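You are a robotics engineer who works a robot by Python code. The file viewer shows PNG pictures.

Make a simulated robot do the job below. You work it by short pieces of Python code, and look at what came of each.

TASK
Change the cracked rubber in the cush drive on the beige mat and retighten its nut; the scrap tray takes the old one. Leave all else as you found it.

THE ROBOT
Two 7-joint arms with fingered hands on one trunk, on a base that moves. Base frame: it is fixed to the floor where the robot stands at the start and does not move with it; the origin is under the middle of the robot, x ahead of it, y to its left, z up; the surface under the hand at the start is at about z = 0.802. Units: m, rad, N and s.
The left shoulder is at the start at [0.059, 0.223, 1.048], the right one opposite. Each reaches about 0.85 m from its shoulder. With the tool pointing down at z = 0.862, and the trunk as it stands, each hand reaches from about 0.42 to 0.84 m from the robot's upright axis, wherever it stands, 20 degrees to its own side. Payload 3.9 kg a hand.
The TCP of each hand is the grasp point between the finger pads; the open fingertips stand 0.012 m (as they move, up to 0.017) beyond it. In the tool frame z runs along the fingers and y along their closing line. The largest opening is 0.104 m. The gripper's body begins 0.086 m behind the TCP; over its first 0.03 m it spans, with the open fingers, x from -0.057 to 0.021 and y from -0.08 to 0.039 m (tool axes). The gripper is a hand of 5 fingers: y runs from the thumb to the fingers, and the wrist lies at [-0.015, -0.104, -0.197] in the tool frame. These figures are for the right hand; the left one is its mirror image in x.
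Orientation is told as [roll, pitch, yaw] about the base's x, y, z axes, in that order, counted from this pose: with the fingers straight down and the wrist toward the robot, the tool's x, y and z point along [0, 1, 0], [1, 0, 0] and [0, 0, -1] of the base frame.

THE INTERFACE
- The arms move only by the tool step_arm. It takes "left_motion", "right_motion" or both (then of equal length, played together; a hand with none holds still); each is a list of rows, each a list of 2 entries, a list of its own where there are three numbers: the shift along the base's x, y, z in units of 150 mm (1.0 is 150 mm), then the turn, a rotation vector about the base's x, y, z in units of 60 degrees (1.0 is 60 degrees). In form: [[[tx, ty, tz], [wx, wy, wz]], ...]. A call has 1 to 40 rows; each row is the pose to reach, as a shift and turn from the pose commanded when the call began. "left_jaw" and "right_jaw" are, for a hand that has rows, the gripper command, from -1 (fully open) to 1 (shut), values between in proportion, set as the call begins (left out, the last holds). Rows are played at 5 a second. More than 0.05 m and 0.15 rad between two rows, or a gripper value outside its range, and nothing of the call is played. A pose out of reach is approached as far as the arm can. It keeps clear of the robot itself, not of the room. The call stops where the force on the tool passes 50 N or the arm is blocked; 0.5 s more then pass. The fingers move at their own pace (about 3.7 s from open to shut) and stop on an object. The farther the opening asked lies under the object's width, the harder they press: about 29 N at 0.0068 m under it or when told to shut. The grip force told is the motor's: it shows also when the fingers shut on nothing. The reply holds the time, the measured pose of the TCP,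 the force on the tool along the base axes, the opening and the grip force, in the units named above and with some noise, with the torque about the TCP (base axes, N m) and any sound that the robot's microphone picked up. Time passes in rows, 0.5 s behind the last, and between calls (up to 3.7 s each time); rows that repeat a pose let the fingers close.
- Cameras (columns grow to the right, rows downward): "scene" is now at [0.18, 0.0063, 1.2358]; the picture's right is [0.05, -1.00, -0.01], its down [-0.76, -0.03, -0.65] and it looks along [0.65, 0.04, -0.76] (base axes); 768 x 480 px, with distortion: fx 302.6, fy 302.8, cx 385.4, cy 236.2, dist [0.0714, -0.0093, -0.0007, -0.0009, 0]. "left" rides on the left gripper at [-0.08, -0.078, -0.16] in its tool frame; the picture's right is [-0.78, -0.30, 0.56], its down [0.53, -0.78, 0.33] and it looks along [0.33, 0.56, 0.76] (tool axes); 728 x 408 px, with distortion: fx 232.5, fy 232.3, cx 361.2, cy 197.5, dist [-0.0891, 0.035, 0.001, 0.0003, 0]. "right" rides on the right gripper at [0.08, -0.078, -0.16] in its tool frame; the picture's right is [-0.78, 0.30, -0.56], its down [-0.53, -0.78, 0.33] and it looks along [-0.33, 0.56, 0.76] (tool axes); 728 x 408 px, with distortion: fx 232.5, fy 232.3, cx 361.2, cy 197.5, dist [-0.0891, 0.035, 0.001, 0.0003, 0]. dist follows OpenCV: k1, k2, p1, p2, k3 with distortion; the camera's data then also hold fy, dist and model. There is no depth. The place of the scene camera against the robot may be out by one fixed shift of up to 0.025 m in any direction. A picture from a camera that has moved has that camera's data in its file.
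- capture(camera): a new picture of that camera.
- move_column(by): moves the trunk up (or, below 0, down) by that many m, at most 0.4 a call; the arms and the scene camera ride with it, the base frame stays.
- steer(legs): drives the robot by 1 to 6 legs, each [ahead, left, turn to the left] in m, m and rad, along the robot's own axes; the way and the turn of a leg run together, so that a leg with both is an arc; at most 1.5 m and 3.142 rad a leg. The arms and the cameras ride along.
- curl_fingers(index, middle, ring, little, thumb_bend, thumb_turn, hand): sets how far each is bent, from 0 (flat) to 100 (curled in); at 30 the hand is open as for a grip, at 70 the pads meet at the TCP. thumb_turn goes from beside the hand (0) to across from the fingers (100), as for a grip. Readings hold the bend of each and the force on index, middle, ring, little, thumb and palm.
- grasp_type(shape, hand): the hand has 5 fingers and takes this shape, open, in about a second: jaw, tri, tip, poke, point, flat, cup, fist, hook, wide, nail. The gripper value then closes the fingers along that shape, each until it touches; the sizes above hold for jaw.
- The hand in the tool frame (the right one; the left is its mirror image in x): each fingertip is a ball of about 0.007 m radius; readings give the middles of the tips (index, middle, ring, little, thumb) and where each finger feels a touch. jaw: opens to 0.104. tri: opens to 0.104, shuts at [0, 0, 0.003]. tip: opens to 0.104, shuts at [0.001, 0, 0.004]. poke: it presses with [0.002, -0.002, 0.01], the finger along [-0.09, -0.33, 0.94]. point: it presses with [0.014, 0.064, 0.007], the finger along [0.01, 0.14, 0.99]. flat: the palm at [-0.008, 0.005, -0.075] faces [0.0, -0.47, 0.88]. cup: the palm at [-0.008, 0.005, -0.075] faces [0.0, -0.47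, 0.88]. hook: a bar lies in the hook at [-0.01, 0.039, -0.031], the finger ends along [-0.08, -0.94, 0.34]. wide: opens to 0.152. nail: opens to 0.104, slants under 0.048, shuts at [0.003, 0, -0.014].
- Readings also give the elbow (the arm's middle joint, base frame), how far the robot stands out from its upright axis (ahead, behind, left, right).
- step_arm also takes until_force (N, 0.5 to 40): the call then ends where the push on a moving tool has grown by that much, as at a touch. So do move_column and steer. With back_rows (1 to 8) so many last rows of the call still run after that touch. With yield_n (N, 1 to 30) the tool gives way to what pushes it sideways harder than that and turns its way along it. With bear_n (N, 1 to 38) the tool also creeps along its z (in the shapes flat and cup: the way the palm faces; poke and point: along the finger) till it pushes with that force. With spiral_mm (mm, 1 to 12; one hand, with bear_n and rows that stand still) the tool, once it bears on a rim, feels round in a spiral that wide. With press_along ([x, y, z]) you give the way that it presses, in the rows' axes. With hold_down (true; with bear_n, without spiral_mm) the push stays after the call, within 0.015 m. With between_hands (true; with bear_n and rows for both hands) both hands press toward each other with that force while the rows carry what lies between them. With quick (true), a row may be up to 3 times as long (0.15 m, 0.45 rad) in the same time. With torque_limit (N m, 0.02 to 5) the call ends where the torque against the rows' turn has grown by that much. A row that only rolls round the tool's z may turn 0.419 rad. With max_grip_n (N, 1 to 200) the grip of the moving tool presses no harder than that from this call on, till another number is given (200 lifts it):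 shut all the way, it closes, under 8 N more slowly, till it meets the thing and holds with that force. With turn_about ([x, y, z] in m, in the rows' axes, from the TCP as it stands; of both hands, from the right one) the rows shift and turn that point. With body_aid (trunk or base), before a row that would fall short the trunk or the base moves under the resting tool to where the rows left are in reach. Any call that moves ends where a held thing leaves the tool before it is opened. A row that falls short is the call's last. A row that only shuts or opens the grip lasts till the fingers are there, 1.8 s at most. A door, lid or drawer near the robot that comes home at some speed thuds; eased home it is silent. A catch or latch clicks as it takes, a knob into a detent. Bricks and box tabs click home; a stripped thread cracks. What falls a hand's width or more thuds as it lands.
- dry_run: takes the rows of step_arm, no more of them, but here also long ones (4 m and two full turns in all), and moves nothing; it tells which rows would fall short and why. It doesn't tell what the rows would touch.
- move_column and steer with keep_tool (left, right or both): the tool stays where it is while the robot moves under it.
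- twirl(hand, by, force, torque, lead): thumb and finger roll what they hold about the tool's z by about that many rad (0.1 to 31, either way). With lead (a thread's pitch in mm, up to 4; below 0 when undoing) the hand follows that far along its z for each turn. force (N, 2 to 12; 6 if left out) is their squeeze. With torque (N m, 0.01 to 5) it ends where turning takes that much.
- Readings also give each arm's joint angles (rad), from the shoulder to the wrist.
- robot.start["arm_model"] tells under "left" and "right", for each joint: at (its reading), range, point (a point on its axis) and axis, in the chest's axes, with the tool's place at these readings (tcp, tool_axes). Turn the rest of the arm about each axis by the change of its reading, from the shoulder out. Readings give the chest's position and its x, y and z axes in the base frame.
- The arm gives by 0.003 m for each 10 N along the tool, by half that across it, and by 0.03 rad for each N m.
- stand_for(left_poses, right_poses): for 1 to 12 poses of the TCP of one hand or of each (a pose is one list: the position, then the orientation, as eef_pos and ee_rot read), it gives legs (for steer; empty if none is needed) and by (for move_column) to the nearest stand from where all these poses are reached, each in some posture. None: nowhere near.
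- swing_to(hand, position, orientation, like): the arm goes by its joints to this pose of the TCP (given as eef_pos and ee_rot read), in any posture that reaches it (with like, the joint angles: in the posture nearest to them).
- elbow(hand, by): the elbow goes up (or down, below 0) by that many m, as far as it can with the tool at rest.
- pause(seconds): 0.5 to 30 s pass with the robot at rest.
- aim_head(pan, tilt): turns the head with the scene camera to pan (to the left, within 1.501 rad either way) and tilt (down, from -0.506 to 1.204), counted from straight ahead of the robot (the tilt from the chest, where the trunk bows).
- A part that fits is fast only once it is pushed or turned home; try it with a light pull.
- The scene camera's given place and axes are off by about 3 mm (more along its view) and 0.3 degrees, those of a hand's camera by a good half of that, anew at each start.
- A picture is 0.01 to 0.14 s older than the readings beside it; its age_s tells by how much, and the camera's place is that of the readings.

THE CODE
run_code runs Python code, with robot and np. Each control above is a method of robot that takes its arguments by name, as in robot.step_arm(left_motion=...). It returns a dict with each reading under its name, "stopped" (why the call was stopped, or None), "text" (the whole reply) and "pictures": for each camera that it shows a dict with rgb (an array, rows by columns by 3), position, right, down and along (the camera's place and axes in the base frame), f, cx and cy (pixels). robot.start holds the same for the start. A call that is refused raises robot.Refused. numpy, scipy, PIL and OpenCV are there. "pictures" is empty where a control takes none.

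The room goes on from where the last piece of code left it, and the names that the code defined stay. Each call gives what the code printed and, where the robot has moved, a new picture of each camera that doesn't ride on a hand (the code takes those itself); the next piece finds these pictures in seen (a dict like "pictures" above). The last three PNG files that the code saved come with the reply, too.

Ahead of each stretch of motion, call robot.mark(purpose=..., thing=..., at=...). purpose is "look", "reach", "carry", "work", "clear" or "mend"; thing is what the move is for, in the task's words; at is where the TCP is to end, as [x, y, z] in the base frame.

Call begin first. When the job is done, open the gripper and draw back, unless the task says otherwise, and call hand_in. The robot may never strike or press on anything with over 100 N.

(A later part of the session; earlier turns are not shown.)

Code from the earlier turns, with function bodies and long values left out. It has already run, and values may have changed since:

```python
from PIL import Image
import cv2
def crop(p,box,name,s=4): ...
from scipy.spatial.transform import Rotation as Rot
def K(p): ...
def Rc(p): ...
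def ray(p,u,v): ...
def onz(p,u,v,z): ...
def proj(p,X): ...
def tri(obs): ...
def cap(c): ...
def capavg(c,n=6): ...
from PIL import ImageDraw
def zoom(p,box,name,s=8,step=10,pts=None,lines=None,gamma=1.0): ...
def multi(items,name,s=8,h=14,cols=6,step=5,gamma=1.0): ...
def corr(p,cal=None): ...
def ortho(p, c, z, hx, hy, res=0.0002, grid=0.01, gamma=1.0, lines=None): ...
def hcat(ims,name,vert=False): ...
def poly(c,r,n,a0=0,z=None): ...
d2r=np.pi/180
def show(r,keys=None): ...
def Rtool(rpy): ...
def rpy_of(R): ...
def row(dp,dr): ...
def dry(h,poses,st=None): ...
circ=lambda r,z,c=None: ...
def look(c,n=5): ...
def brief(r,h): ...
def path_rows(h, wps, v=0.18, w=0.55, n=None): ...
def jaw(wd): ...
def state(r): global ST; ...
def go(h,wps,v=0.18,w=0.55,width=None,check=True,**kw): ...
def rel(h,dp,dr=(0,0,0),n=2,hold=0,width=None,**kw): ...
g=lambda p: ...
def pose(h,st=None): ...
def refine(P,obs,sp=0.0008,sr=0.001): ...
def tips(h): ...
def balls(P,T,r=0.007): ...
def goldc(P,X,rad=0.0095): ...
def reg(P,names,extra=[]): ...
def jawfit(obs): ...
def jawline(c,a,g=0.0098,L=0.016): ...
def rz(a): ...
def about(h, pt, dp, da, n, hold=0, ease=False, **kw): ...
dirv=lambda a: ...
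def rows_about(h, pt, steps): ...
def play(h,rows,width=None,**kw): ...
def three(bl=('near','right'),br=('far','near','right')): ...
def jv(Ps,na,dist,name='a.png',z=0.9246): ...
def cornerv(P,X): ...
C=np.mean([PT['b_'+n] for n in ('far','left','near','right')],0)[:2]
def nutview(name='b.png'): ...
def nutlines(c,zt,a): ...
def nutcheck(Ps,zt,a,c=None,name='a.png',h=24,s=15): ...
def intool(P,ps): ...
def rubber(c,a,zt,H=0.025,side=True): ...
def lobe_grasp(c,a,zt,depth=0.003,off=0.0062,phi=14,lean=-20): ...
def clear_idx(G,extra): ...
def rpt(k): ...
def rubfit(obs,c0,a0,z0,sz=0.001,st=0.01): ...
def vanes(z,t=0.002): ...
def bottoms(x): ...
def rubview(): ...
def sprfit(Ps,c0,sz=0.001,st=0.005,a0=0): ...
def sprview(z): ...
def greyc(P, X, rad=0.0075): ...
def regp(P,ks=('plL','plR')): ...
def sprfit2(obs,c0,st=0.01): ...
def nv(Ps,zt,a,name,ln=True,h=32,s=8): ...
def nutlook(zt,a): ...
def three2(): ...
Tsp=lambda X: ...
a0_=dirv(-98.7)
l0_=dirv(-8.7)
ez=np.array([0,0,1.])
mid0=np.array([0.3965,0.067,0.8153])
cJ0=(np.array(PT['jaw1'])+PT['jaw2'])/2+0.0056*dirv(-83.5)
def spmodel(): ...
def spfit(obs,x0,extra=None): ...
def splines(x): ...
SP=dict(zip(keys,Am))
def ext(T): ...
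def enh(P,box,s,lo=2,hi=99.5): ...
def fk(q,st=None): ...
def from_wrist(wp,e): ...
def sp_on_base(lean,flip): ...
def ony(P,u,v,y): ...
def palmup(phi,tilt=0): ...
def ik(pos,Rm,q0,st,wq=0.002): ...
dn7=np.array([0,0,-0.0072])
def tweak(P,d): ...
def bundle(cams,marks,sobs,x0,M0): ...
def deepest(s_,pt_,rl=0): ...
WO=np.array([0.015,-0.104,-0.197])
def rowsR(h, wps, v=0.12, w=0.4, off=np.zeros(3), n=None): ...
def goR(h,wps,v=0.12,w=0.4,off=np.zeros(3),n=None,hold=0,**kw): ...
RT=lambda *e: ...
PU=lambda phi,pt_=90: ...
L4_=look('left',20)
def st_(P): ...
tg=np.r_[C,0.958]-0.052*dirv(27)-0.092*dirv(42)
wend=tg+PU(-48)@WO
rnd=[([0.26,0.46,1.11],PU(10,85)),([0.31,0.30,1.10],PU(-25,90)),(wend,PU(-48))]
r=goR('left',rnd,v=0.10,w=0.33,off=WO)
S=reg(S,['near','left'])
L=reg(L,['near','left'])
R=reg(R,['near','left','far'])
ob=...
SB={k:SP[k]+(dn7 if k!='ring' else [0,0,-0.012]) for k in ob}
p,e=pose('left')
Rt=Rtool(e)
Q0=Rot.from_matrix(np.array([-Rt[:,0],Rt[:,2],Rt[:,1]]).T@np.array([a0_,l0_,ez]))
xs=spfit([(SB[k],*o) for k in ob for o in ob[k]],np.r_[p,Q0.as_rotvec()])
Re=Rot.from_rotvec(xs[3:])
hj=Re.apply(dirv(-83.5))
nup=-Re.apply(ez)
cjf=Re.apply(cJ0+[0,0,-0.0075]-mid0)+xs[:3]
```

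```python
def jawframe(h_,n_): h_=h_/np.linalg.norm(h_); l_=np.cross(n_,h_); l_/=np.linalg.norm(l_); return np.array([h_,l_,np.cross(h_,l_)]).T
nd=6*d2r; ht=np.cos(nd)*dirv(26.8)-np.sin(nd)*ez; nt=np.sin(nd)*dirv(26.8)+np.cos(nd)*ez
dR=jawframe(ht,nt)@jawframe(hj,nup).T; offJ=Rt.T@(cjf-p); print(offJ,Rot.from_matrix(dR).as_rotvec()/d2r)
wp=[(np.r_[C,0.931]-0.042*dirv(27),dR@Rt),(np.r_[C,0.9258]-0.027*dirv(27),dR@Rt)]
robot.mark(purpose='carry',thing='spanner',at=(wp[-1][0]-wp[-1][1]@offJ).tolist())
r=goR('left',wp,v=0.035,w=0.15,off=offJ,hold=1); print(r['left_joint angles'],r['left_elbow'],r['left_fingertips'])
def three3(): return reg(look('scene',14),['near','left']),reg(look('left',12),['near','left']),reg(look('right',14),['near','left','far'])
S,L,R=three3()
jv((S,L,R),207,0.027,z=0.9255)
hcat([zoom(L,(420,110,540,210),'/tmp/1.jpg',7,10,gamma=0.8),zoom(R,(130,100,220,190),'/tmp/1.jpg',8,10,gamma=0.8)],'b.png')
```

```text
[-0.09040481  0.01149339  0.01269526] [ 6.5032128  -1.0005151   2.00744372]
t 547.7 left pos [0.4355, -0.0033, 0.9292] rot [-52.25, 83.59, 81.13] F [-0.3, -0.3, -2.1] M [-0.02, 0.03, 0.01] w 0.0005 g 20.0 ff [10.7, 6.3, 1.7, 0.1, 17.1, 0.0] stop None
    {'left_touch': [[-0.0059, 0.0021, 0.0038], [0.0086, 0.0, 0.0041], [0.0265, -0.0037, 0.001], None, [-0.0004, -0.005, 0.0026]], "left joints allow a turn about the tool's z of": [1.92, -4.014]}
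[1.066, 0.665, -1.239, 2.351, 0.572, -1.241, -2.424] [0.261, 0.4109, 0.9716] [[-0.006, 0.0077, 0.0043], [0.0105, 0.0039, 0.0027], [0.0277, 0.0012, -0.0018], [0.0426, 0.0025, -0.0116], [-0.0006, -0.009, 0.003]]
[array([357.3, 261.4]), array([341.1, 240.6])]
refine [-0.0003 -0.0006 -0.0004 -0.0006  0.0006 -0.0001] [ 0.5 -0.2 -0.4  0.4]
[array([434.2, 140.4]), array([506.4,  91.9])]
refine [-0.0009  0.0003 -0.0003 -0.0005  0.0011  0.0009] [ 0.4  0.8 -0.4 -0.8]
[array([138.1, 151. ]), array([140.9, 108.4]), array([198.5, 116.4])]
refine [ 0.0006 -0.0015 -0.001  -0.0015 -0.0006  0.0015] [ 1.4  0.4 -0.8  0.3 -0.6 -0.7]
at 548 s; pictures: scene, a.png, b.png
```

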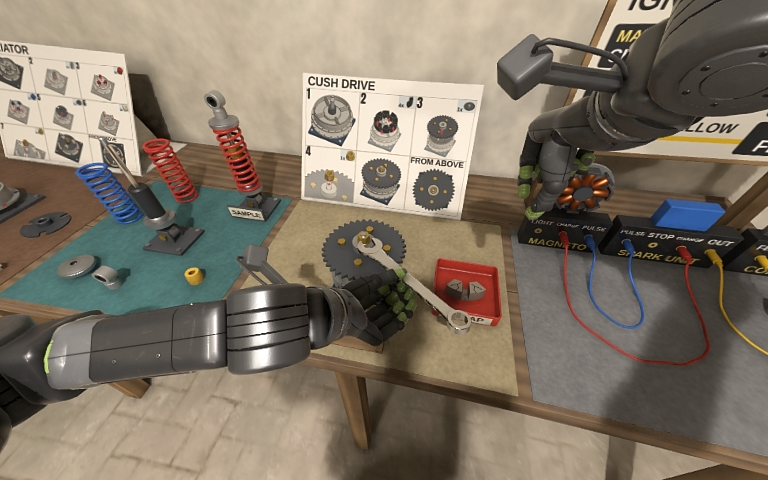

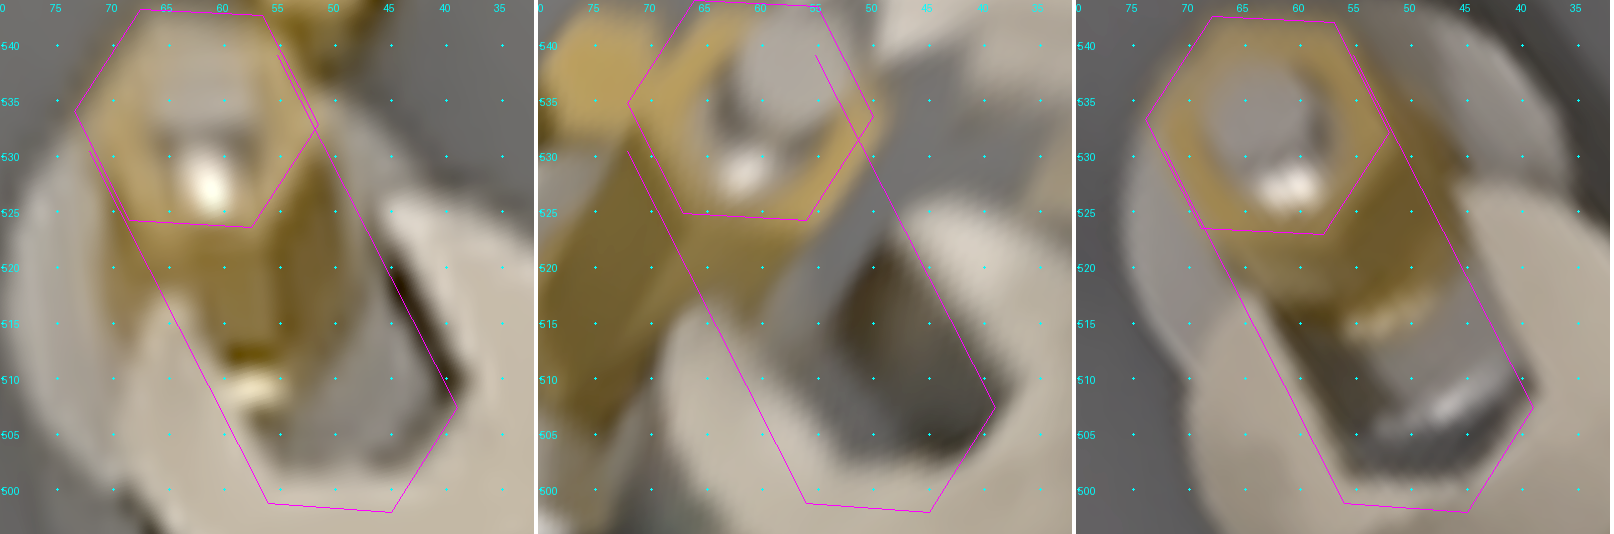

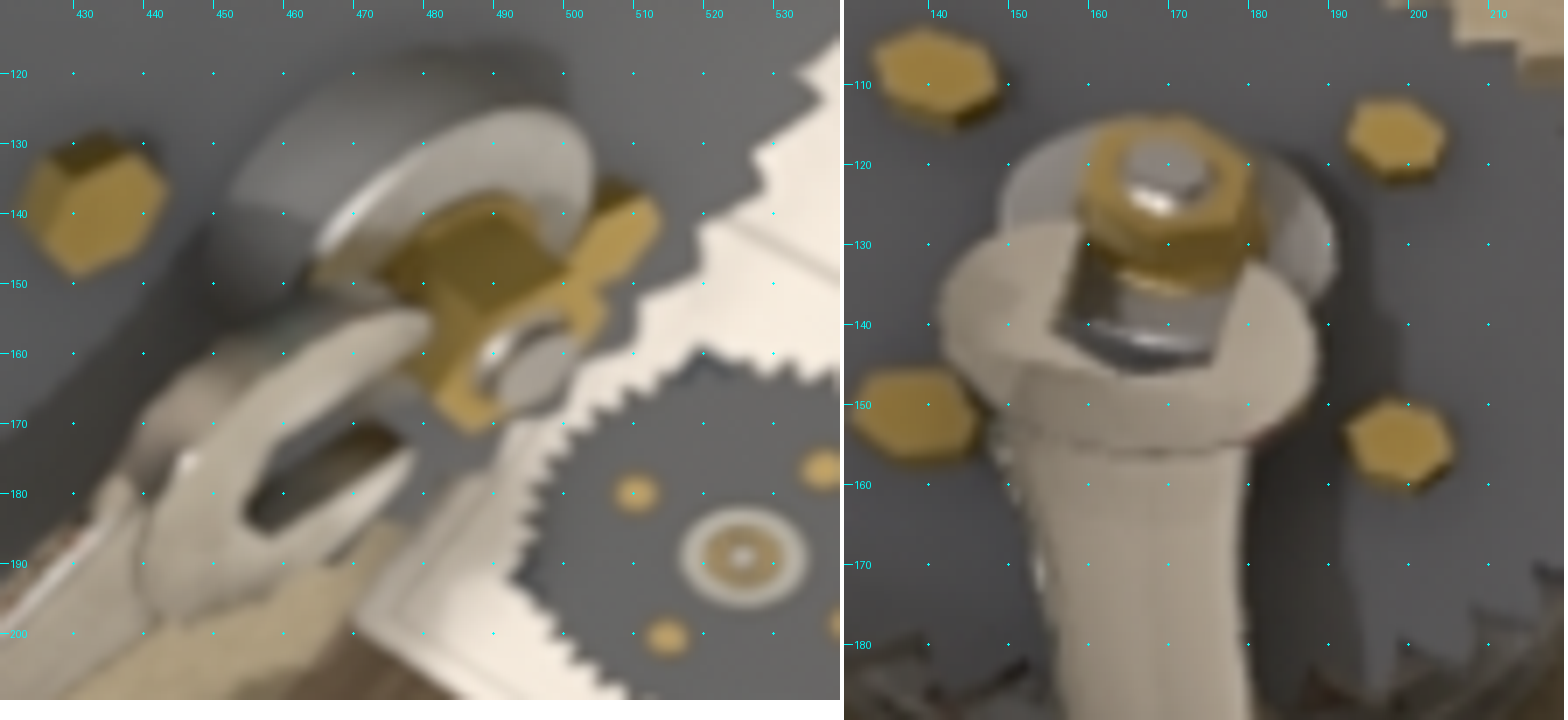

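```python
def strip(P,hdg,zf,a0=-0.042,a1=0.016,hw=0.018,res=0.00007,gamma=0.8):
    # picture up = along the jaw's heading, left = left; zf(along) gives the plane
    al=np.arange(a1,a0,-res); la=np.arange(hw,-hw,-res); LA_,AL=np.meshgrid(la,al)
    W=np.r_[C,0]+AL[...,None]*dirv(hdg)+LA_[...,None]*dirv(hdg+90)+zf(AL)[...,None]*ez
    uv=proj(P,W.reshape(-1,3)).reshape(*AL.shape,2).astype(np.float32)
    a=cv2.remap(P['rgb'],uv[...,0],uv[...,1],cv2.INTER_CUBIC); im=Image.fromarray((255*(a/255.)**gamma).astype(np.uint8)); d=ImageDraw.Draw(im)
    for t in (-0.0095,0,0.0095):
        for y in range(0,len(al),12): d.line([(hw-t)/res,y,(hw-t)/res,y+4],fill=(255,0,255))
    for t in np.arange(-0.04,0.016,0.005): d.text((2,(a1-t)/res-5),'%d'%round(t*1000),fill=(0,255,255))
    for t in np.arange(-0.015,0.0151,0.001): d.line([(hw-t)/res,0,(hw-t)/res,8],fill=(0,255,255))
    return im
zf=lambda a:np.where(a>-0.0075,0.9268,0.9252-(a+0.025)*0.105)
hcat([strip(q,27,zf) for q in (S,R,L)],'a.png')
```

```text
at 548 s; pictures: a.png
```

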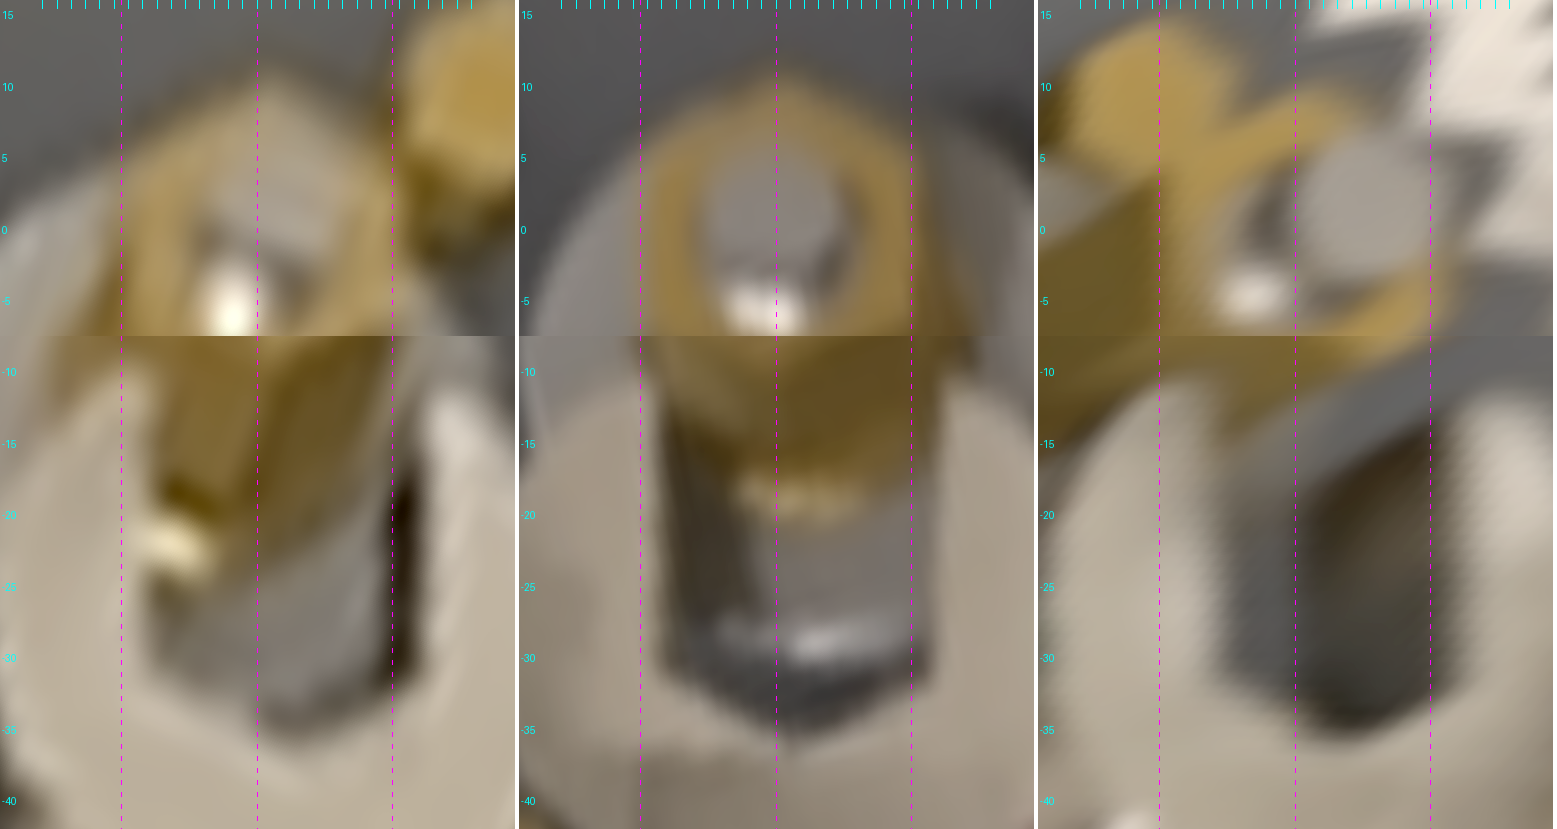

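```python
hd=dirv(27); lf=dirv(117); p0=pose('left')[0]
robot.mark(purpose='work',thing='nut',at=(p0+0.0255*hd+0.0017*lf).tolist())
r=rel('left',0.003*hd+0.0017*lf,n=2,hold=1); print((pose('left')[0]-p0)@np.array([hd,lf,ez]).T)
S,L,R=three3()
zf=lambda a:np.where(a>-0.0055,0.9268,0.9252-(a+0.022)*0.105)
hcat([strip(q,27,zf) for q in (S,R,L)],'a.png')
```

```text
t 548.6 left pos [0.4371, -0.0007, 0.9309] rot [-52.14, 83.54, 81.42] F [-0.8, -0.3, -1.4] M [0.03, 0.02, 0.03] w 0.0003 g 20.0 ff [10.4, 6.0, 1.8, 0.0, 16.4, 0.0] stop None
    {'left_touch': [[-0.0062, 0.0028, 0.0035], [0.01, -0.0001, 0.0038], [0.0266, -0.0038, 0.0001], None, [0.0003, -0.0055, 0.0028]], "left joints allow a turn about the tool's z of": [1.92, -4.014]}
[0.00276716 0.00159586 0.00121522]
[array([357.2, 261.4]), array([341.1, 240.6])]
refine [-0.0003 -0.0006 -0.0003 -0.0007  0.0006 -0.0001] [ 0.5 -0.3 -0.4  0.4]
[array([431.2, 143.6]), array([502.6,  95.7])]
refine [-0.001   0.0004 -0.0007 -0.0003  0.0012  0.0008] [ 0.3  0.7 -0.4 -0.7]
[array([138.1, 151.2]), array([140.7, 108.5]), array([198.4, 116.5])]
refine [ 0.0006 -0.0014 -0.001  -0.0015 -0.0006  0.0015] [ 1.3  0.4 -0.8  0.3 -0.6 -0.7]
at 549 s; pictures: scene, a.png
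```

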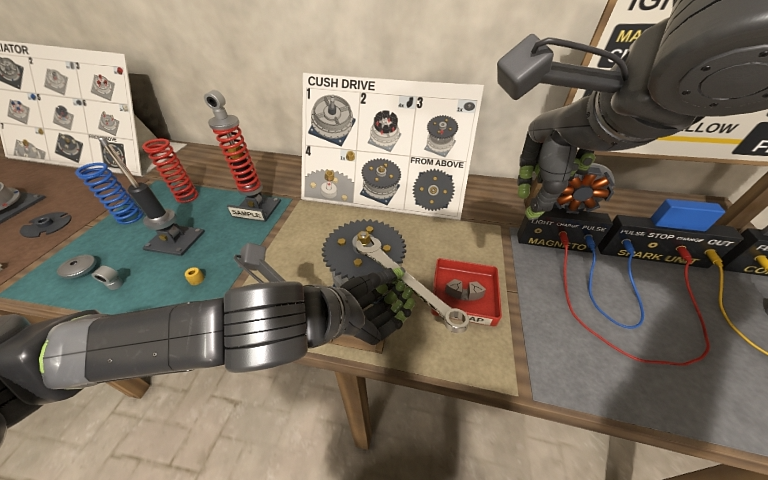

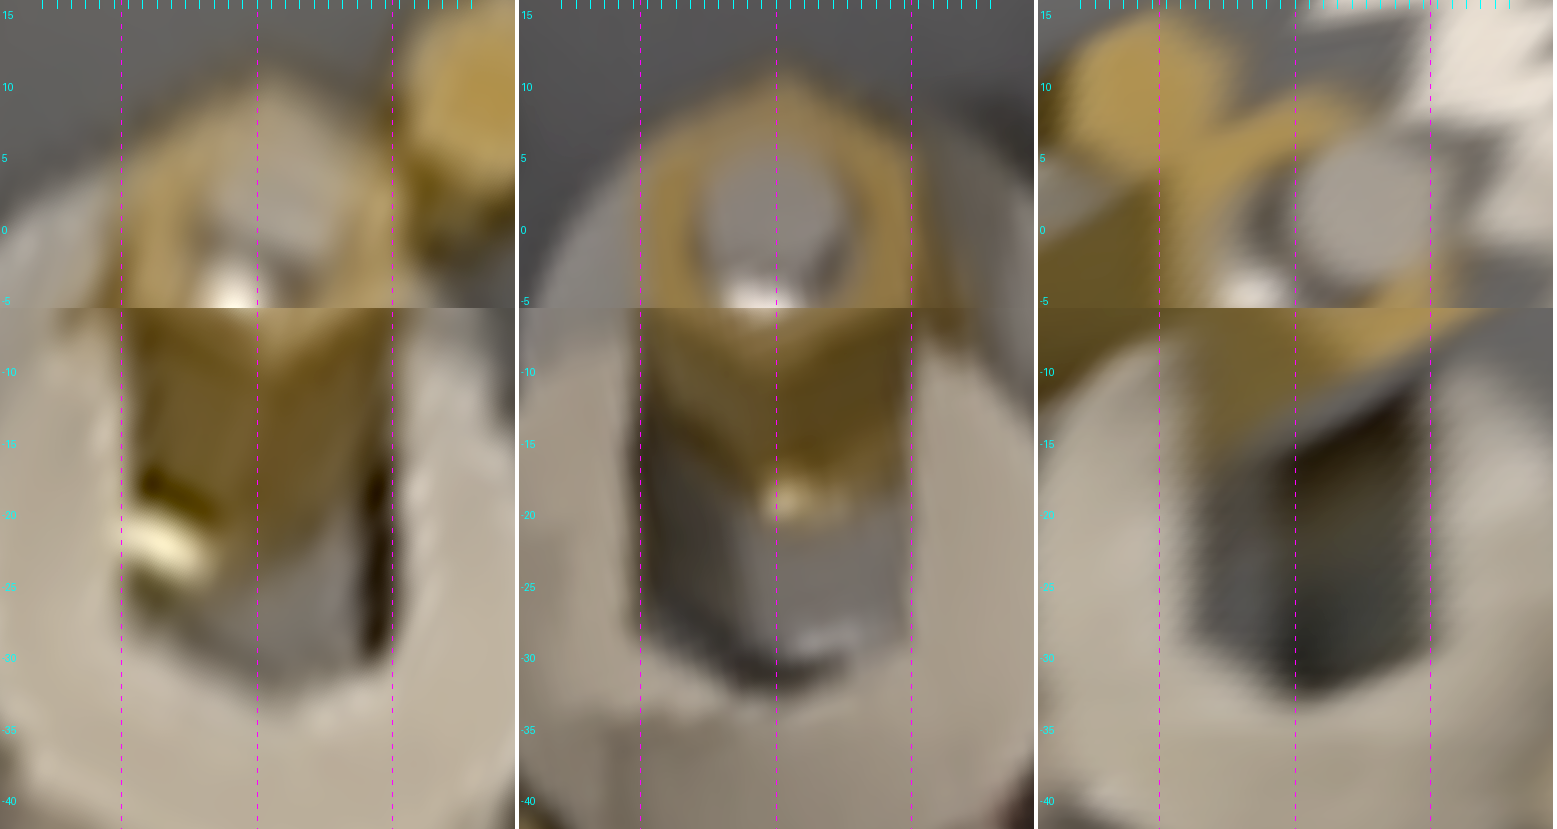

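```python
p0=pose('left')[0]
rows=[row(d*hd-0.0001*lf-d*0.03*ez,[0,0,0]) for d in (0.0015,0.003,0.005,0.007,0.010,0.013,0.016,0.0185,0.020,0.0212)]
r=play('left',rows,until_force=3); dp=(pose('left')[0]-p0)@np.array([hd,lf,ez]).T; print(dp,r['left_fingertips'])
S,L,R=three3()
zf=lambda a:0.9256-a*0.05
hcat([strip(q,27,zf,a0=-0.036,a1=0.022) for q in (S,R)]+[zoom(L,(420,120,520,220),'/tmp/1.jpg',8,10,gamma=0.8)],'a.png')
```

```text
t 551.1 left pos [0.4559, 0.009, 0.929] rot [-52.31, 83.59, 81.25] F [0.2, -0.6, -1.1] M [-0.02, 0.0, 0.0] w 0.0009 g 20.2 ff [11.0, 5.2, 2.0, 0.0, 16.4, 0.0] stop None
    {'left_touch': [[-0.0074, 0.003, 0.0044], [0.01, 0.0004, 0.0034], [0.0259, -0.0051, -0.0003], None, [-0.0005, -0.0041, 0.0029]], "left joints allow a turn about the tool's z of": [2.094, -4.014]}
[ 0.02086927 -0.00002745 -0.00241092] [[-0.0057, 0.0073, 0.0042], [0.0107, 0.0046, 0.0029], [0.027, 0.0013, -0.0011], [0.0426, 0.0025, -0.0116], [-0.0006, -0.009, 0.003]]
[array([357.3, 261.4]), array([341. , 240.6])]
refine [-0.0003 -0.0006 -0.0003 -0.0007  0.0006 -0.0001] [ 0.5 -0.2 -0.4  0.4]
[array([407.5, 157.3]), array([478.7, 109.3])]
refine [-0.0001  0.0003  0.0007 -0.0006  0.0005  0.0009] [ 0.3  0.8 -0.3 -0.7]
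[array([138.5, 151. ]), array([140.7, 108.5]), array([198.4, 116.4])]
refine [ 0.0005 -0.0015 -0.001  -0.0015 -0.0005  0.0012] [ 1.1  0.4 -0.6  0.3 -0.5 -0.7]
at 551 s; pictures: scene, a.png
```

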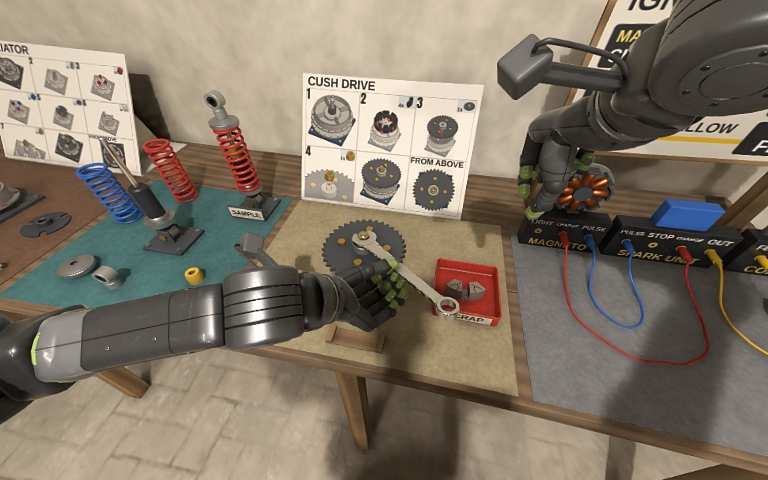

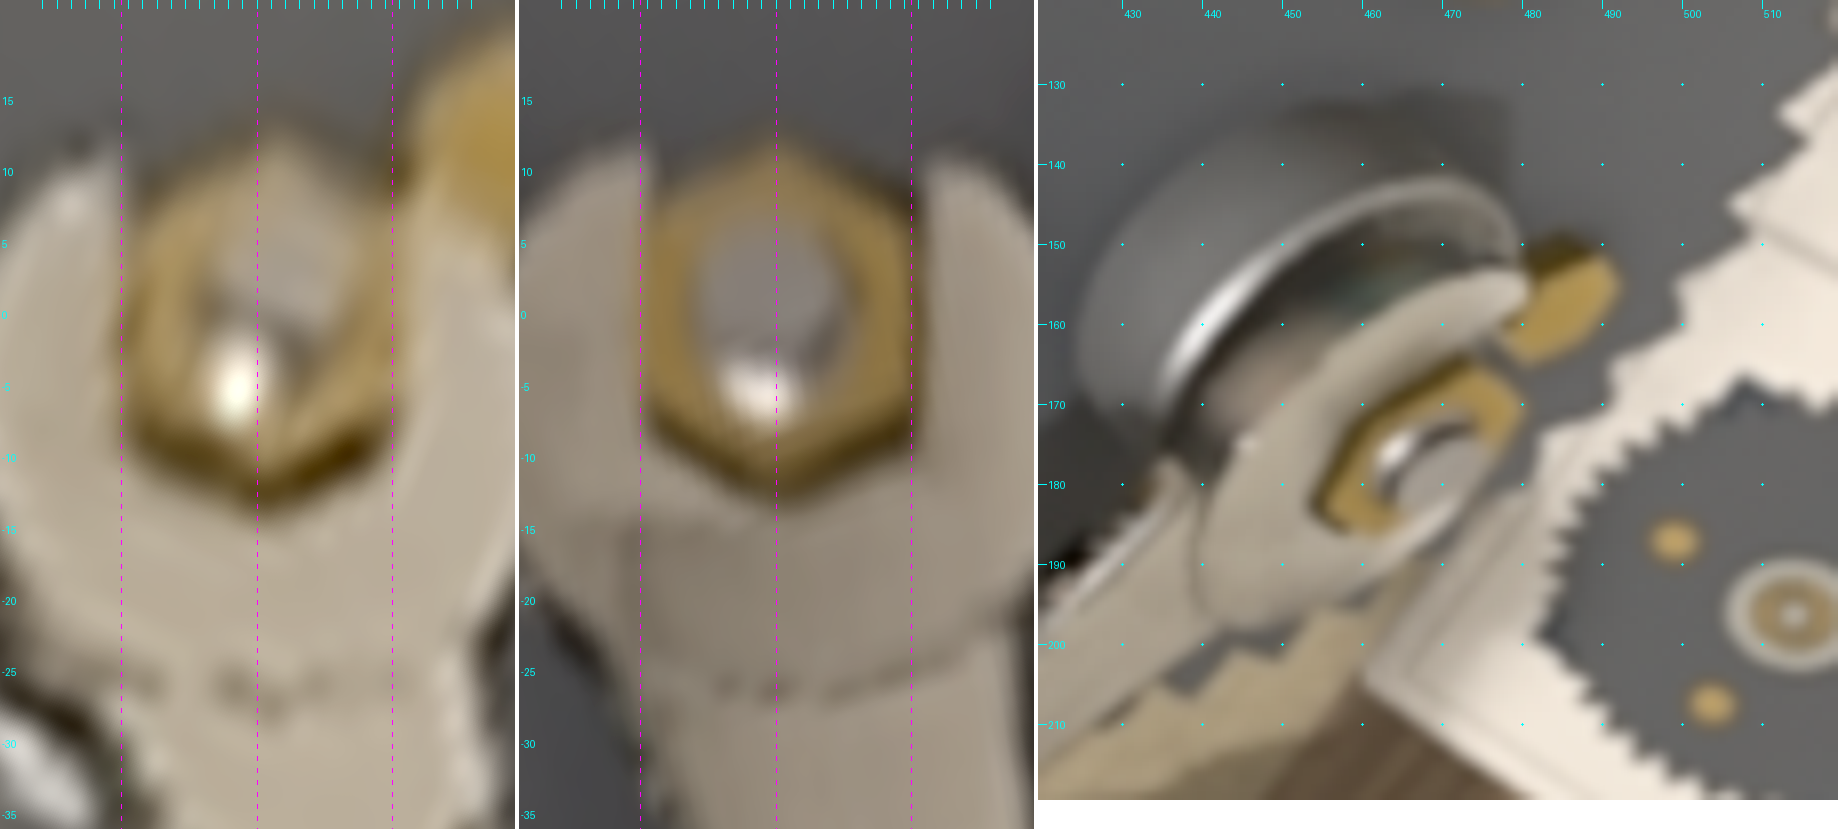

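```python
Lref=L; Rref=R; p,e=pose('left'); Rt_on=Rtool(e); print('jaw centre',p+Rt_on@offJ)
Cn=np.r_[C,0.922]
def turned(): return Rot.from_matrix(Rtool(pose('left')[1])@Rt_on.T).as_rotvec()[2]/d2r
def torque(r,h='left'):
    F=np.array(r.get(h+'_mean force',r[h+'_force'])); return np.cross(np.array(r[h+'_eef_pos'])-Cn,F)[2]+r[h+'_moment'][2]
rows=rows_about('left',Cn,[(0.0008*hd*min(1,a/3),[0,0,-a]) for a in np.arange(2,25,2.)])
print(robot.dry_run(left_motion=rows)['text'][:80])
robot.mark(purpose='work',thing='nut',at=(p+np.array(rows[-1][0])*0.15).tolist())
r=play('left',rows,until_force=4.5); print('turned',turned(),'torque',torque(r),r['left_fingertips'],r['left_elbow'])
def view():
    S,L,R=reg(look('scene',12),['right','left']),look('left',10),reg(look('right',12),['right','left','far'])
    a=27+turned(); zf=lambda a:0.9268+0*a
    hcat([strip(q,a,zf,a0=-0.028,a1=0.018) for q in (S,R)]+[zoom(L,(360,130,500,270),'/tmp/1.jpg',5,10,gamma=0.8)],'a.png')
    u,v=proj(R,pose('left')[0])[0]; zoom(R,(u-70,v-50,u+70,v+70),'b.png',6,10,gamma=0.7,pts=tips('left')); return S,L,R
S,L,R=view()
```

```text
jaw centre [0.52945955 0.06211355 0.92460394]
every row is in reach
left fingertips at the last pose, as now bent (base frame)
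t 554.4 left pos [0.4412, 0.0406, 0.9298] rot [-56.26, 83.59, 54.95] F [-1.1, -1.0, -1.3] M [0.01, 0.01, -0.01] w 0.0002 g 19.8 ff [11.1, 5.2, 2.1, 0.1, 16.4, 0.0] stop stopped in row 12 (left hand): the force on the tool changed by as much as was asked; the commanded pose now lies on the row's line, as far along as the tool got
    {'left_touch': [[-0.0067, 0.0026, 0.0039], [0.0113, -0.0008, 0.0029], [0.026, -0.0043, 0.0004], None, [0.0001, -0.0037, 0.0031]], "left joints allow a turn about the tool's z of": [3.665, 0.0], 'stopped in row 12 (left hand)': "the force on the tool changed by as much as was asked; the commanded pose now lies on the row's line, as far along as the tool got"}
turned -22.369903585145412 torque 0.056984197372736294 [[-0.0057, 0.0073, 0.0042], [0.0128, 0.0041, 0.0025], [0.027, 0.0013, -0.0011], [0.0426, 0.0025, -0.0116], [-0.0006, -0.009, 0.003]] [0.2391, 0.4818, 1.1298]
[array([387. , 247.5]), array([341.8, 240.4])]
refine [-0.0002 -0.     -0.0001 -0.0005  0.0003  0.0005] [ 0.1 -0.7 -0.1  0.8]
[array([199.4, 155.4]), array([142. , 108.7]), array([199.5, 117.2])]
refine [ 0.     -0.0011 -0.0002 -0.0015 -0.0001  0.0016] [ 1.4 -0.5 -0.6  1.2 -0.6 -0.6]
at 554 s; pictures: scene, a.png, b.png
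```

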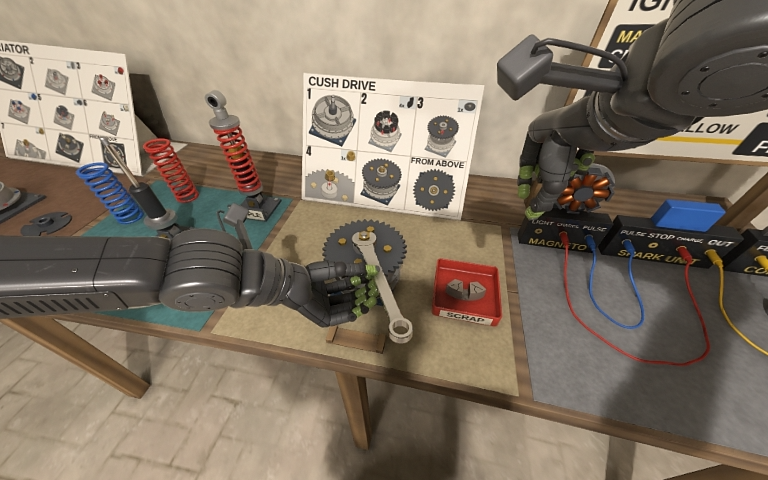

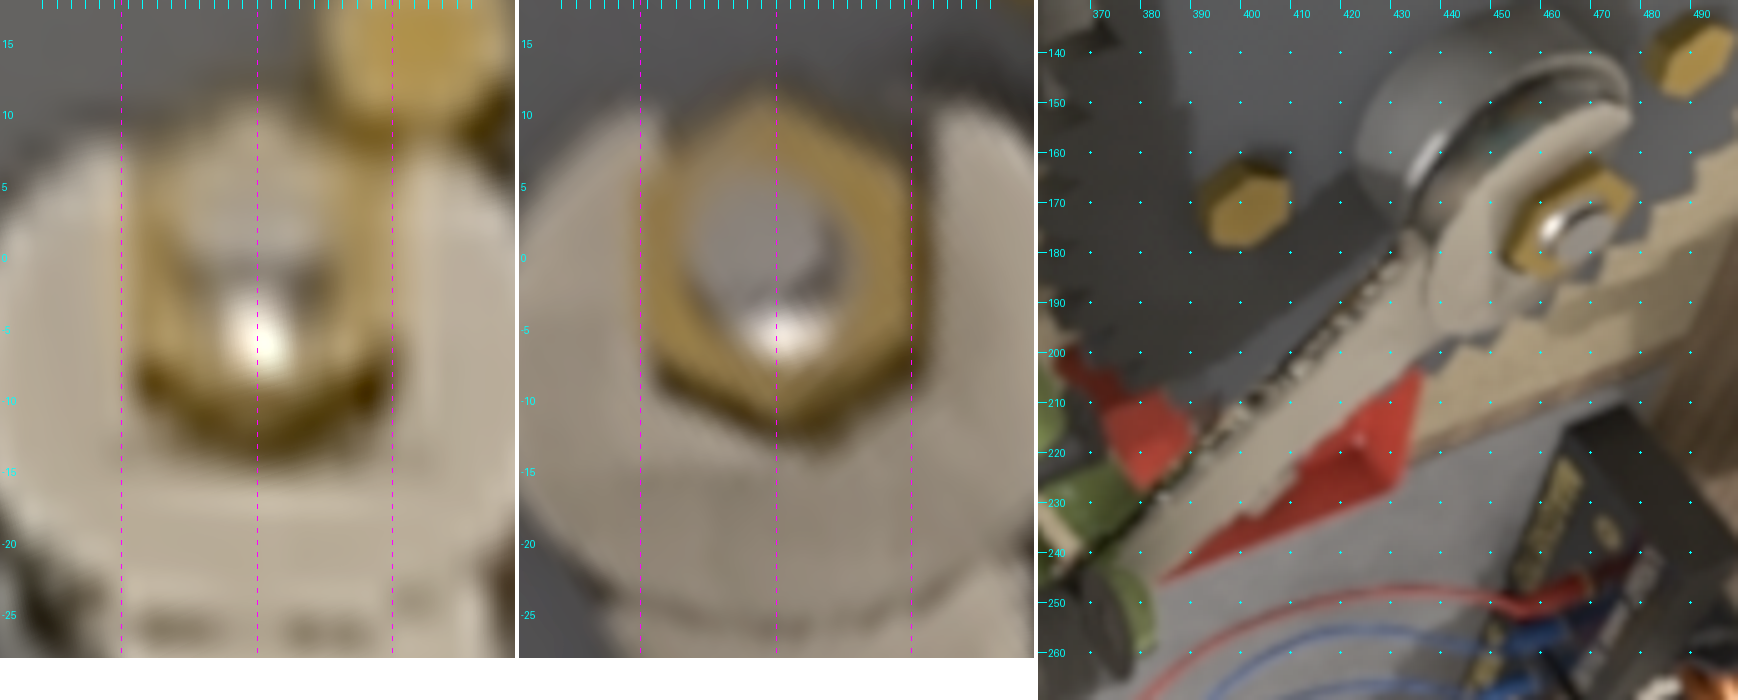

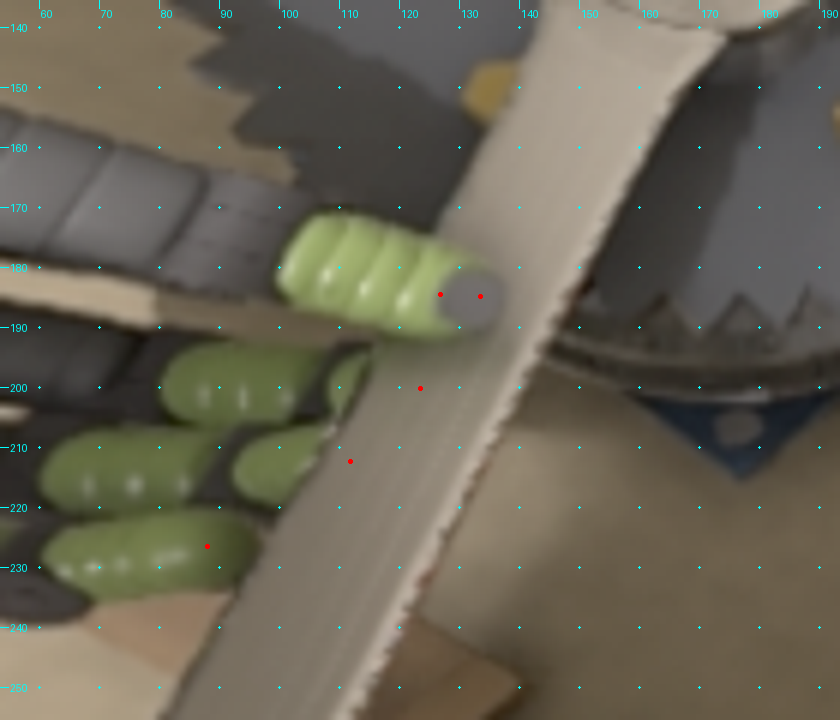

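```python
print(r['left_joint angles'])
for tot in (20,40,60):
    rows=rows_about('left',Cn,[([0,0,0],[0,0,-a]) for a in np.arange(2,tot+1,2.)]); print(tot,robot.dry_run(left_motion=rows)['text'][:250])
print(pose('left')[0]+Rtool(pose('left')[1])@offJ)
hcat([zoom(q,(350,135,500,265),'/tmp/1.jpg',6,10,gamma=0.8) for q in (Lref,L)],'a.png')
```

```text
[1.74, 0.953, -1.934, 2.203, 1.194, -0.452, -2.96]
20 every row is in reach
left fingertips at the last pose, as now bent (base frame): [[0.447, 0.069, 0.923], [0.429, 0.069, 0.924], [0.414, 0.072, 0.926], [0.398, 0.083, 0.923], [0.441, 0.069, 0.938]]
40 every row is in reach
left fingertips at the last pose, as now bent (base frame): [[0.455, 0.098, 0.923], [0.438, 0.105, 0.924], [0.425, 0.113, 0.926], [0.413, 0.129, 0.923], [0.449, 0.1, 0.938]]
60 every row is in reach
left fingertips at the last pose, as now bent (base frame): [[0.472, 0.123, 0.923], [0.459, 0.135, 0.924], [0.449, 0.148, 0.926], [0.444, 0.166, 0.923], [0.467, 0.127, 0.938]]
[0.52976992 0.06153451 0.9260574 ]
at 554 s; pictures: scene, a.png
```

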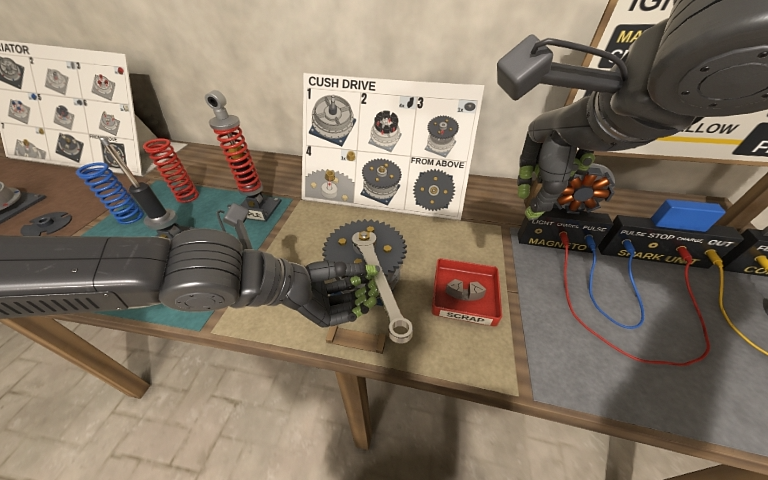

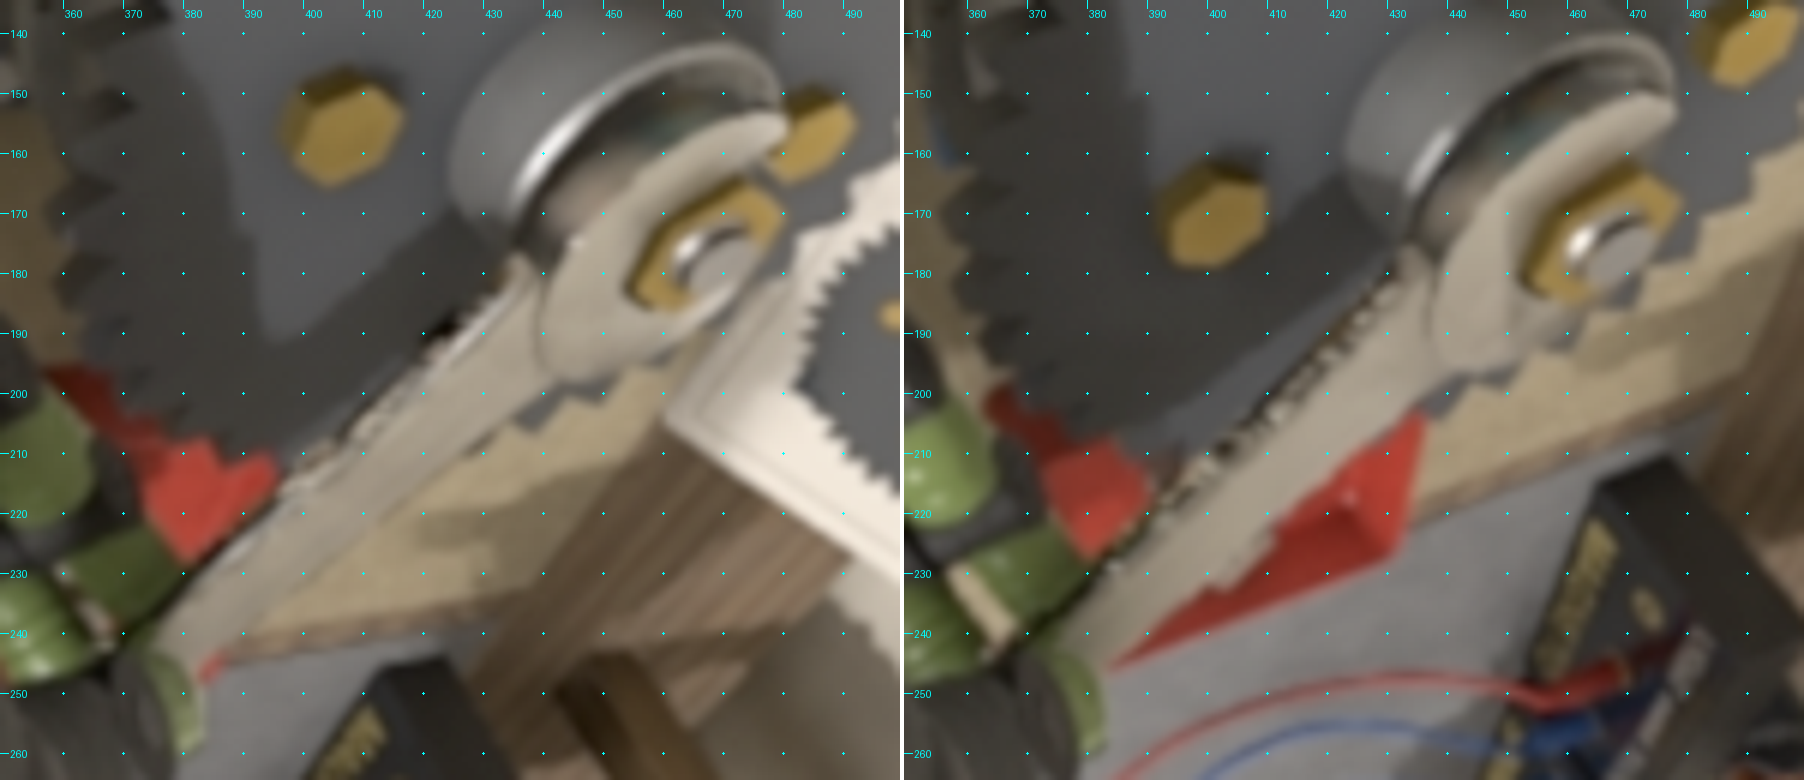

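```python
p=pose('left')[0]; hd=dirv(27+turned())
rows=rows_about('left',Cn,[(0.0008*hd*min(1,a/3)-0.0008*ez*min(1,a/3),[0,0,-a]) for a in np.arange(1.25,25.1,1.25)])
robot.mark(purpose='work',thing='nut',at=(p+np.array(rows[-1][0])*0.15).tolist())
r=play('left',rows,until_force=6.5); print('turned',turned(),'torque',torque(r),r['left_fingertips'],r['left_elbow'],r['left_joint angles'])
S,L,R=view()
```

```text
t 560.0 left pos [0.4402, 0.0683, 0.9281] rot [-52.14, 83.31, 38.9] F [-1.2, -2.2, -2.1] M [-0.02, -0.03, -0.02] w 0.0 g 19.6 ff [10.6, 5.2, 1.7, 0.0, 15.8, 0.0] stop stopped in row 18 (left hand): the force on the tool changed by as much as was asked; the commanded pose now lies on the row's line, as far along as the tool got
    {'left_touch': [[-0.0068, 0.0024, 0.0041], [0.0117, -0.0018, 0.0025], [0.0262, -0.0036, 0.0018], None, [0.0019, -0.0054, 0.0037]], "left joints allow a turn about the tool's z of": [3.84, -6.283], 'stopped in row 18 (left hand)': "the force on the tool changed by as much as was asked; the commanded pose now lies on the row's line, as far along as the tool got"}
turned -42.512256770127195 torque 0.18933339583224623 [[-0.0049, 0.0054, 0.0044], [0.0126, 0.0042, 0.0032], [0.0268, 0.0016, 0.0005], [0.0426, 0.0025, -0.0116], [0.0009, -0.0097, 0.0034]] [0.2495, 0.4538, 1.2056] [2.119, 0.834, -2.419, 1.965, -0.379, 0.433, -1.504]
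[array([386.5, 247. ]), array([341.3, 239.9])]
refine [-0.0002 -0.0002 -0.0001 -0.0006  0.0003  0.0004] [ 0.2 -0.7 -0.2  0.8]
[array([198.7, 154.9]), array([141.4, 107.9]), array([199. , 116.6])]
refine [-0.0008  0.0004  0.0005 -0.0001  0.0002  0.0027] [ 1.5 -0.5 -0.9  1.1 -0.6 -0.6]
at 560 s; pictures: scene, a.png, b.png
```

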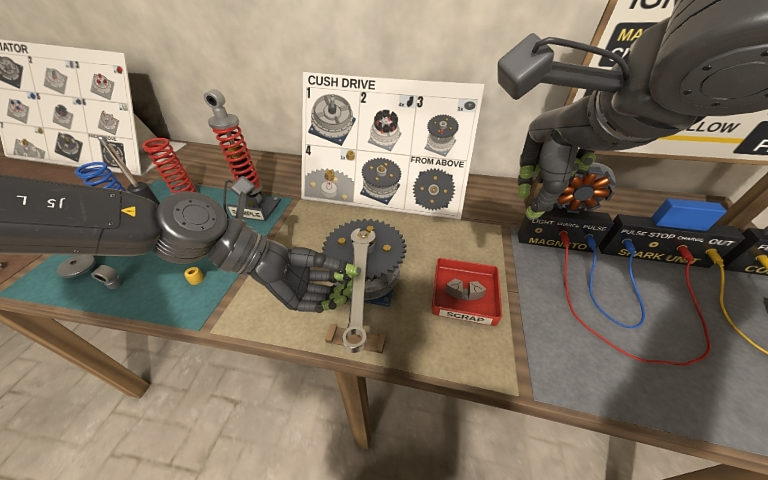

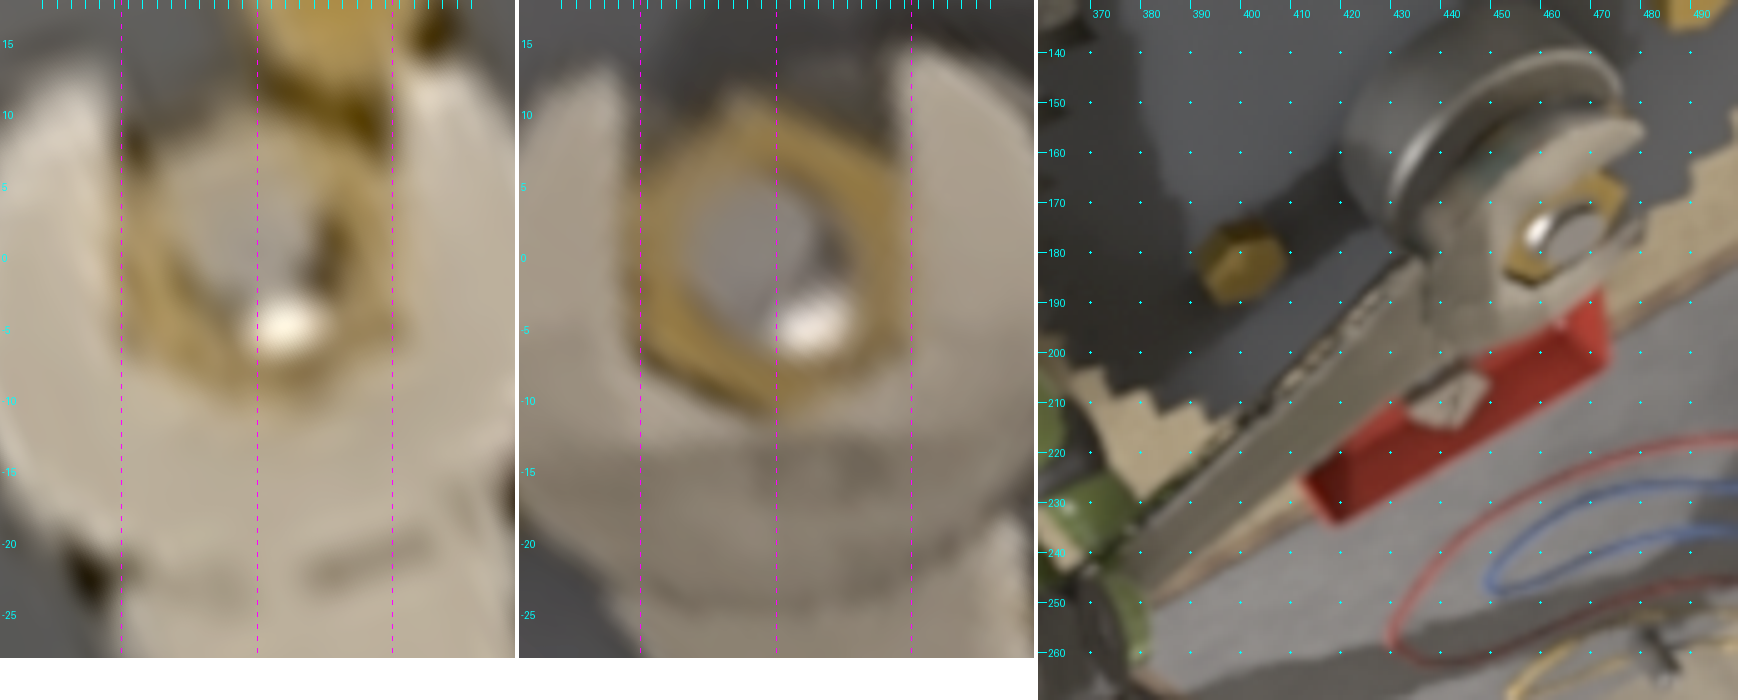

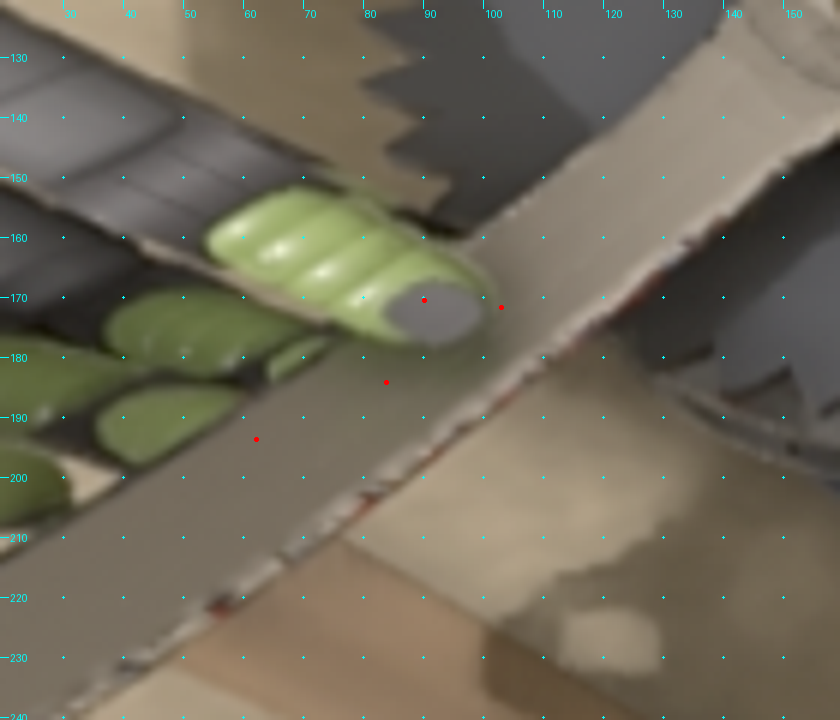

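```python
p=pose('left')[0]; hd=dirv(27+turned())
rows=rows_about('left',Cn,[(-0.0006*hd*min(1,a/2),[0,0,-a]) for a in np.arange(1.25,17.6,1.25)])
robot.mark(purpose='work',thing='nut',at=(p+np.array(rows[-1][0])*0.15).tolist())
r=play('left',rows,until_force=8); print('turned',turned(),'torque',torque(r),r['left_fingertips'],r['left_elbow'],r['left_joint angles'])
S,L,R=view()
```

```text
t 563.2 left pos [0.4467, 0.0965, 0.9276] rot [-52.71, 83.65, 20.28] F [-0.2, -0.3, -0.3] M [0.01, 0.01, 0.0] w 0.0 g 2.8 ff [0.1, 0.0, 0.0, 0.0, 0.0, 0.1] stop None
    {"left joints allow a turn about the tool's z of": [1.222, -1.571], 'heard': 'thud'}
turned -60.5641119049559 torque 0.03245203053115648 [[-0.0041, 0.0032, 0.0032], [0.012, 0.002, 0.0028], [0.0272, 0.0004, -0.0013], [0.0418, 0.0061, -0.0117], [0.0028, -0.0036, 0.0004]] [0.2591, 0.4606, 1.1595] [1.901, 0.862, -2.135, 1.679, -0.485, 0.93, -1.674]
[array([386.5, 246.6]), array([341.2, 239.4])]
refine [-0.0002 -0.0002 -0.0001 -0.0006  0.0004  0.0003] [ 0.2 -0.7 -0.2  0.8]
[array([198.9, 154.9]), array([141.8, 108. ]), array([199.2, 116.6])]
refine [-0.0007  0.0003  0.0005 -0.0001  0.0002  0.0026] [ 1.6 -0.6 -0.9  1.1 -0.6 -0.6]
at 563 s; pictures: scene, a.png, b.png
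```

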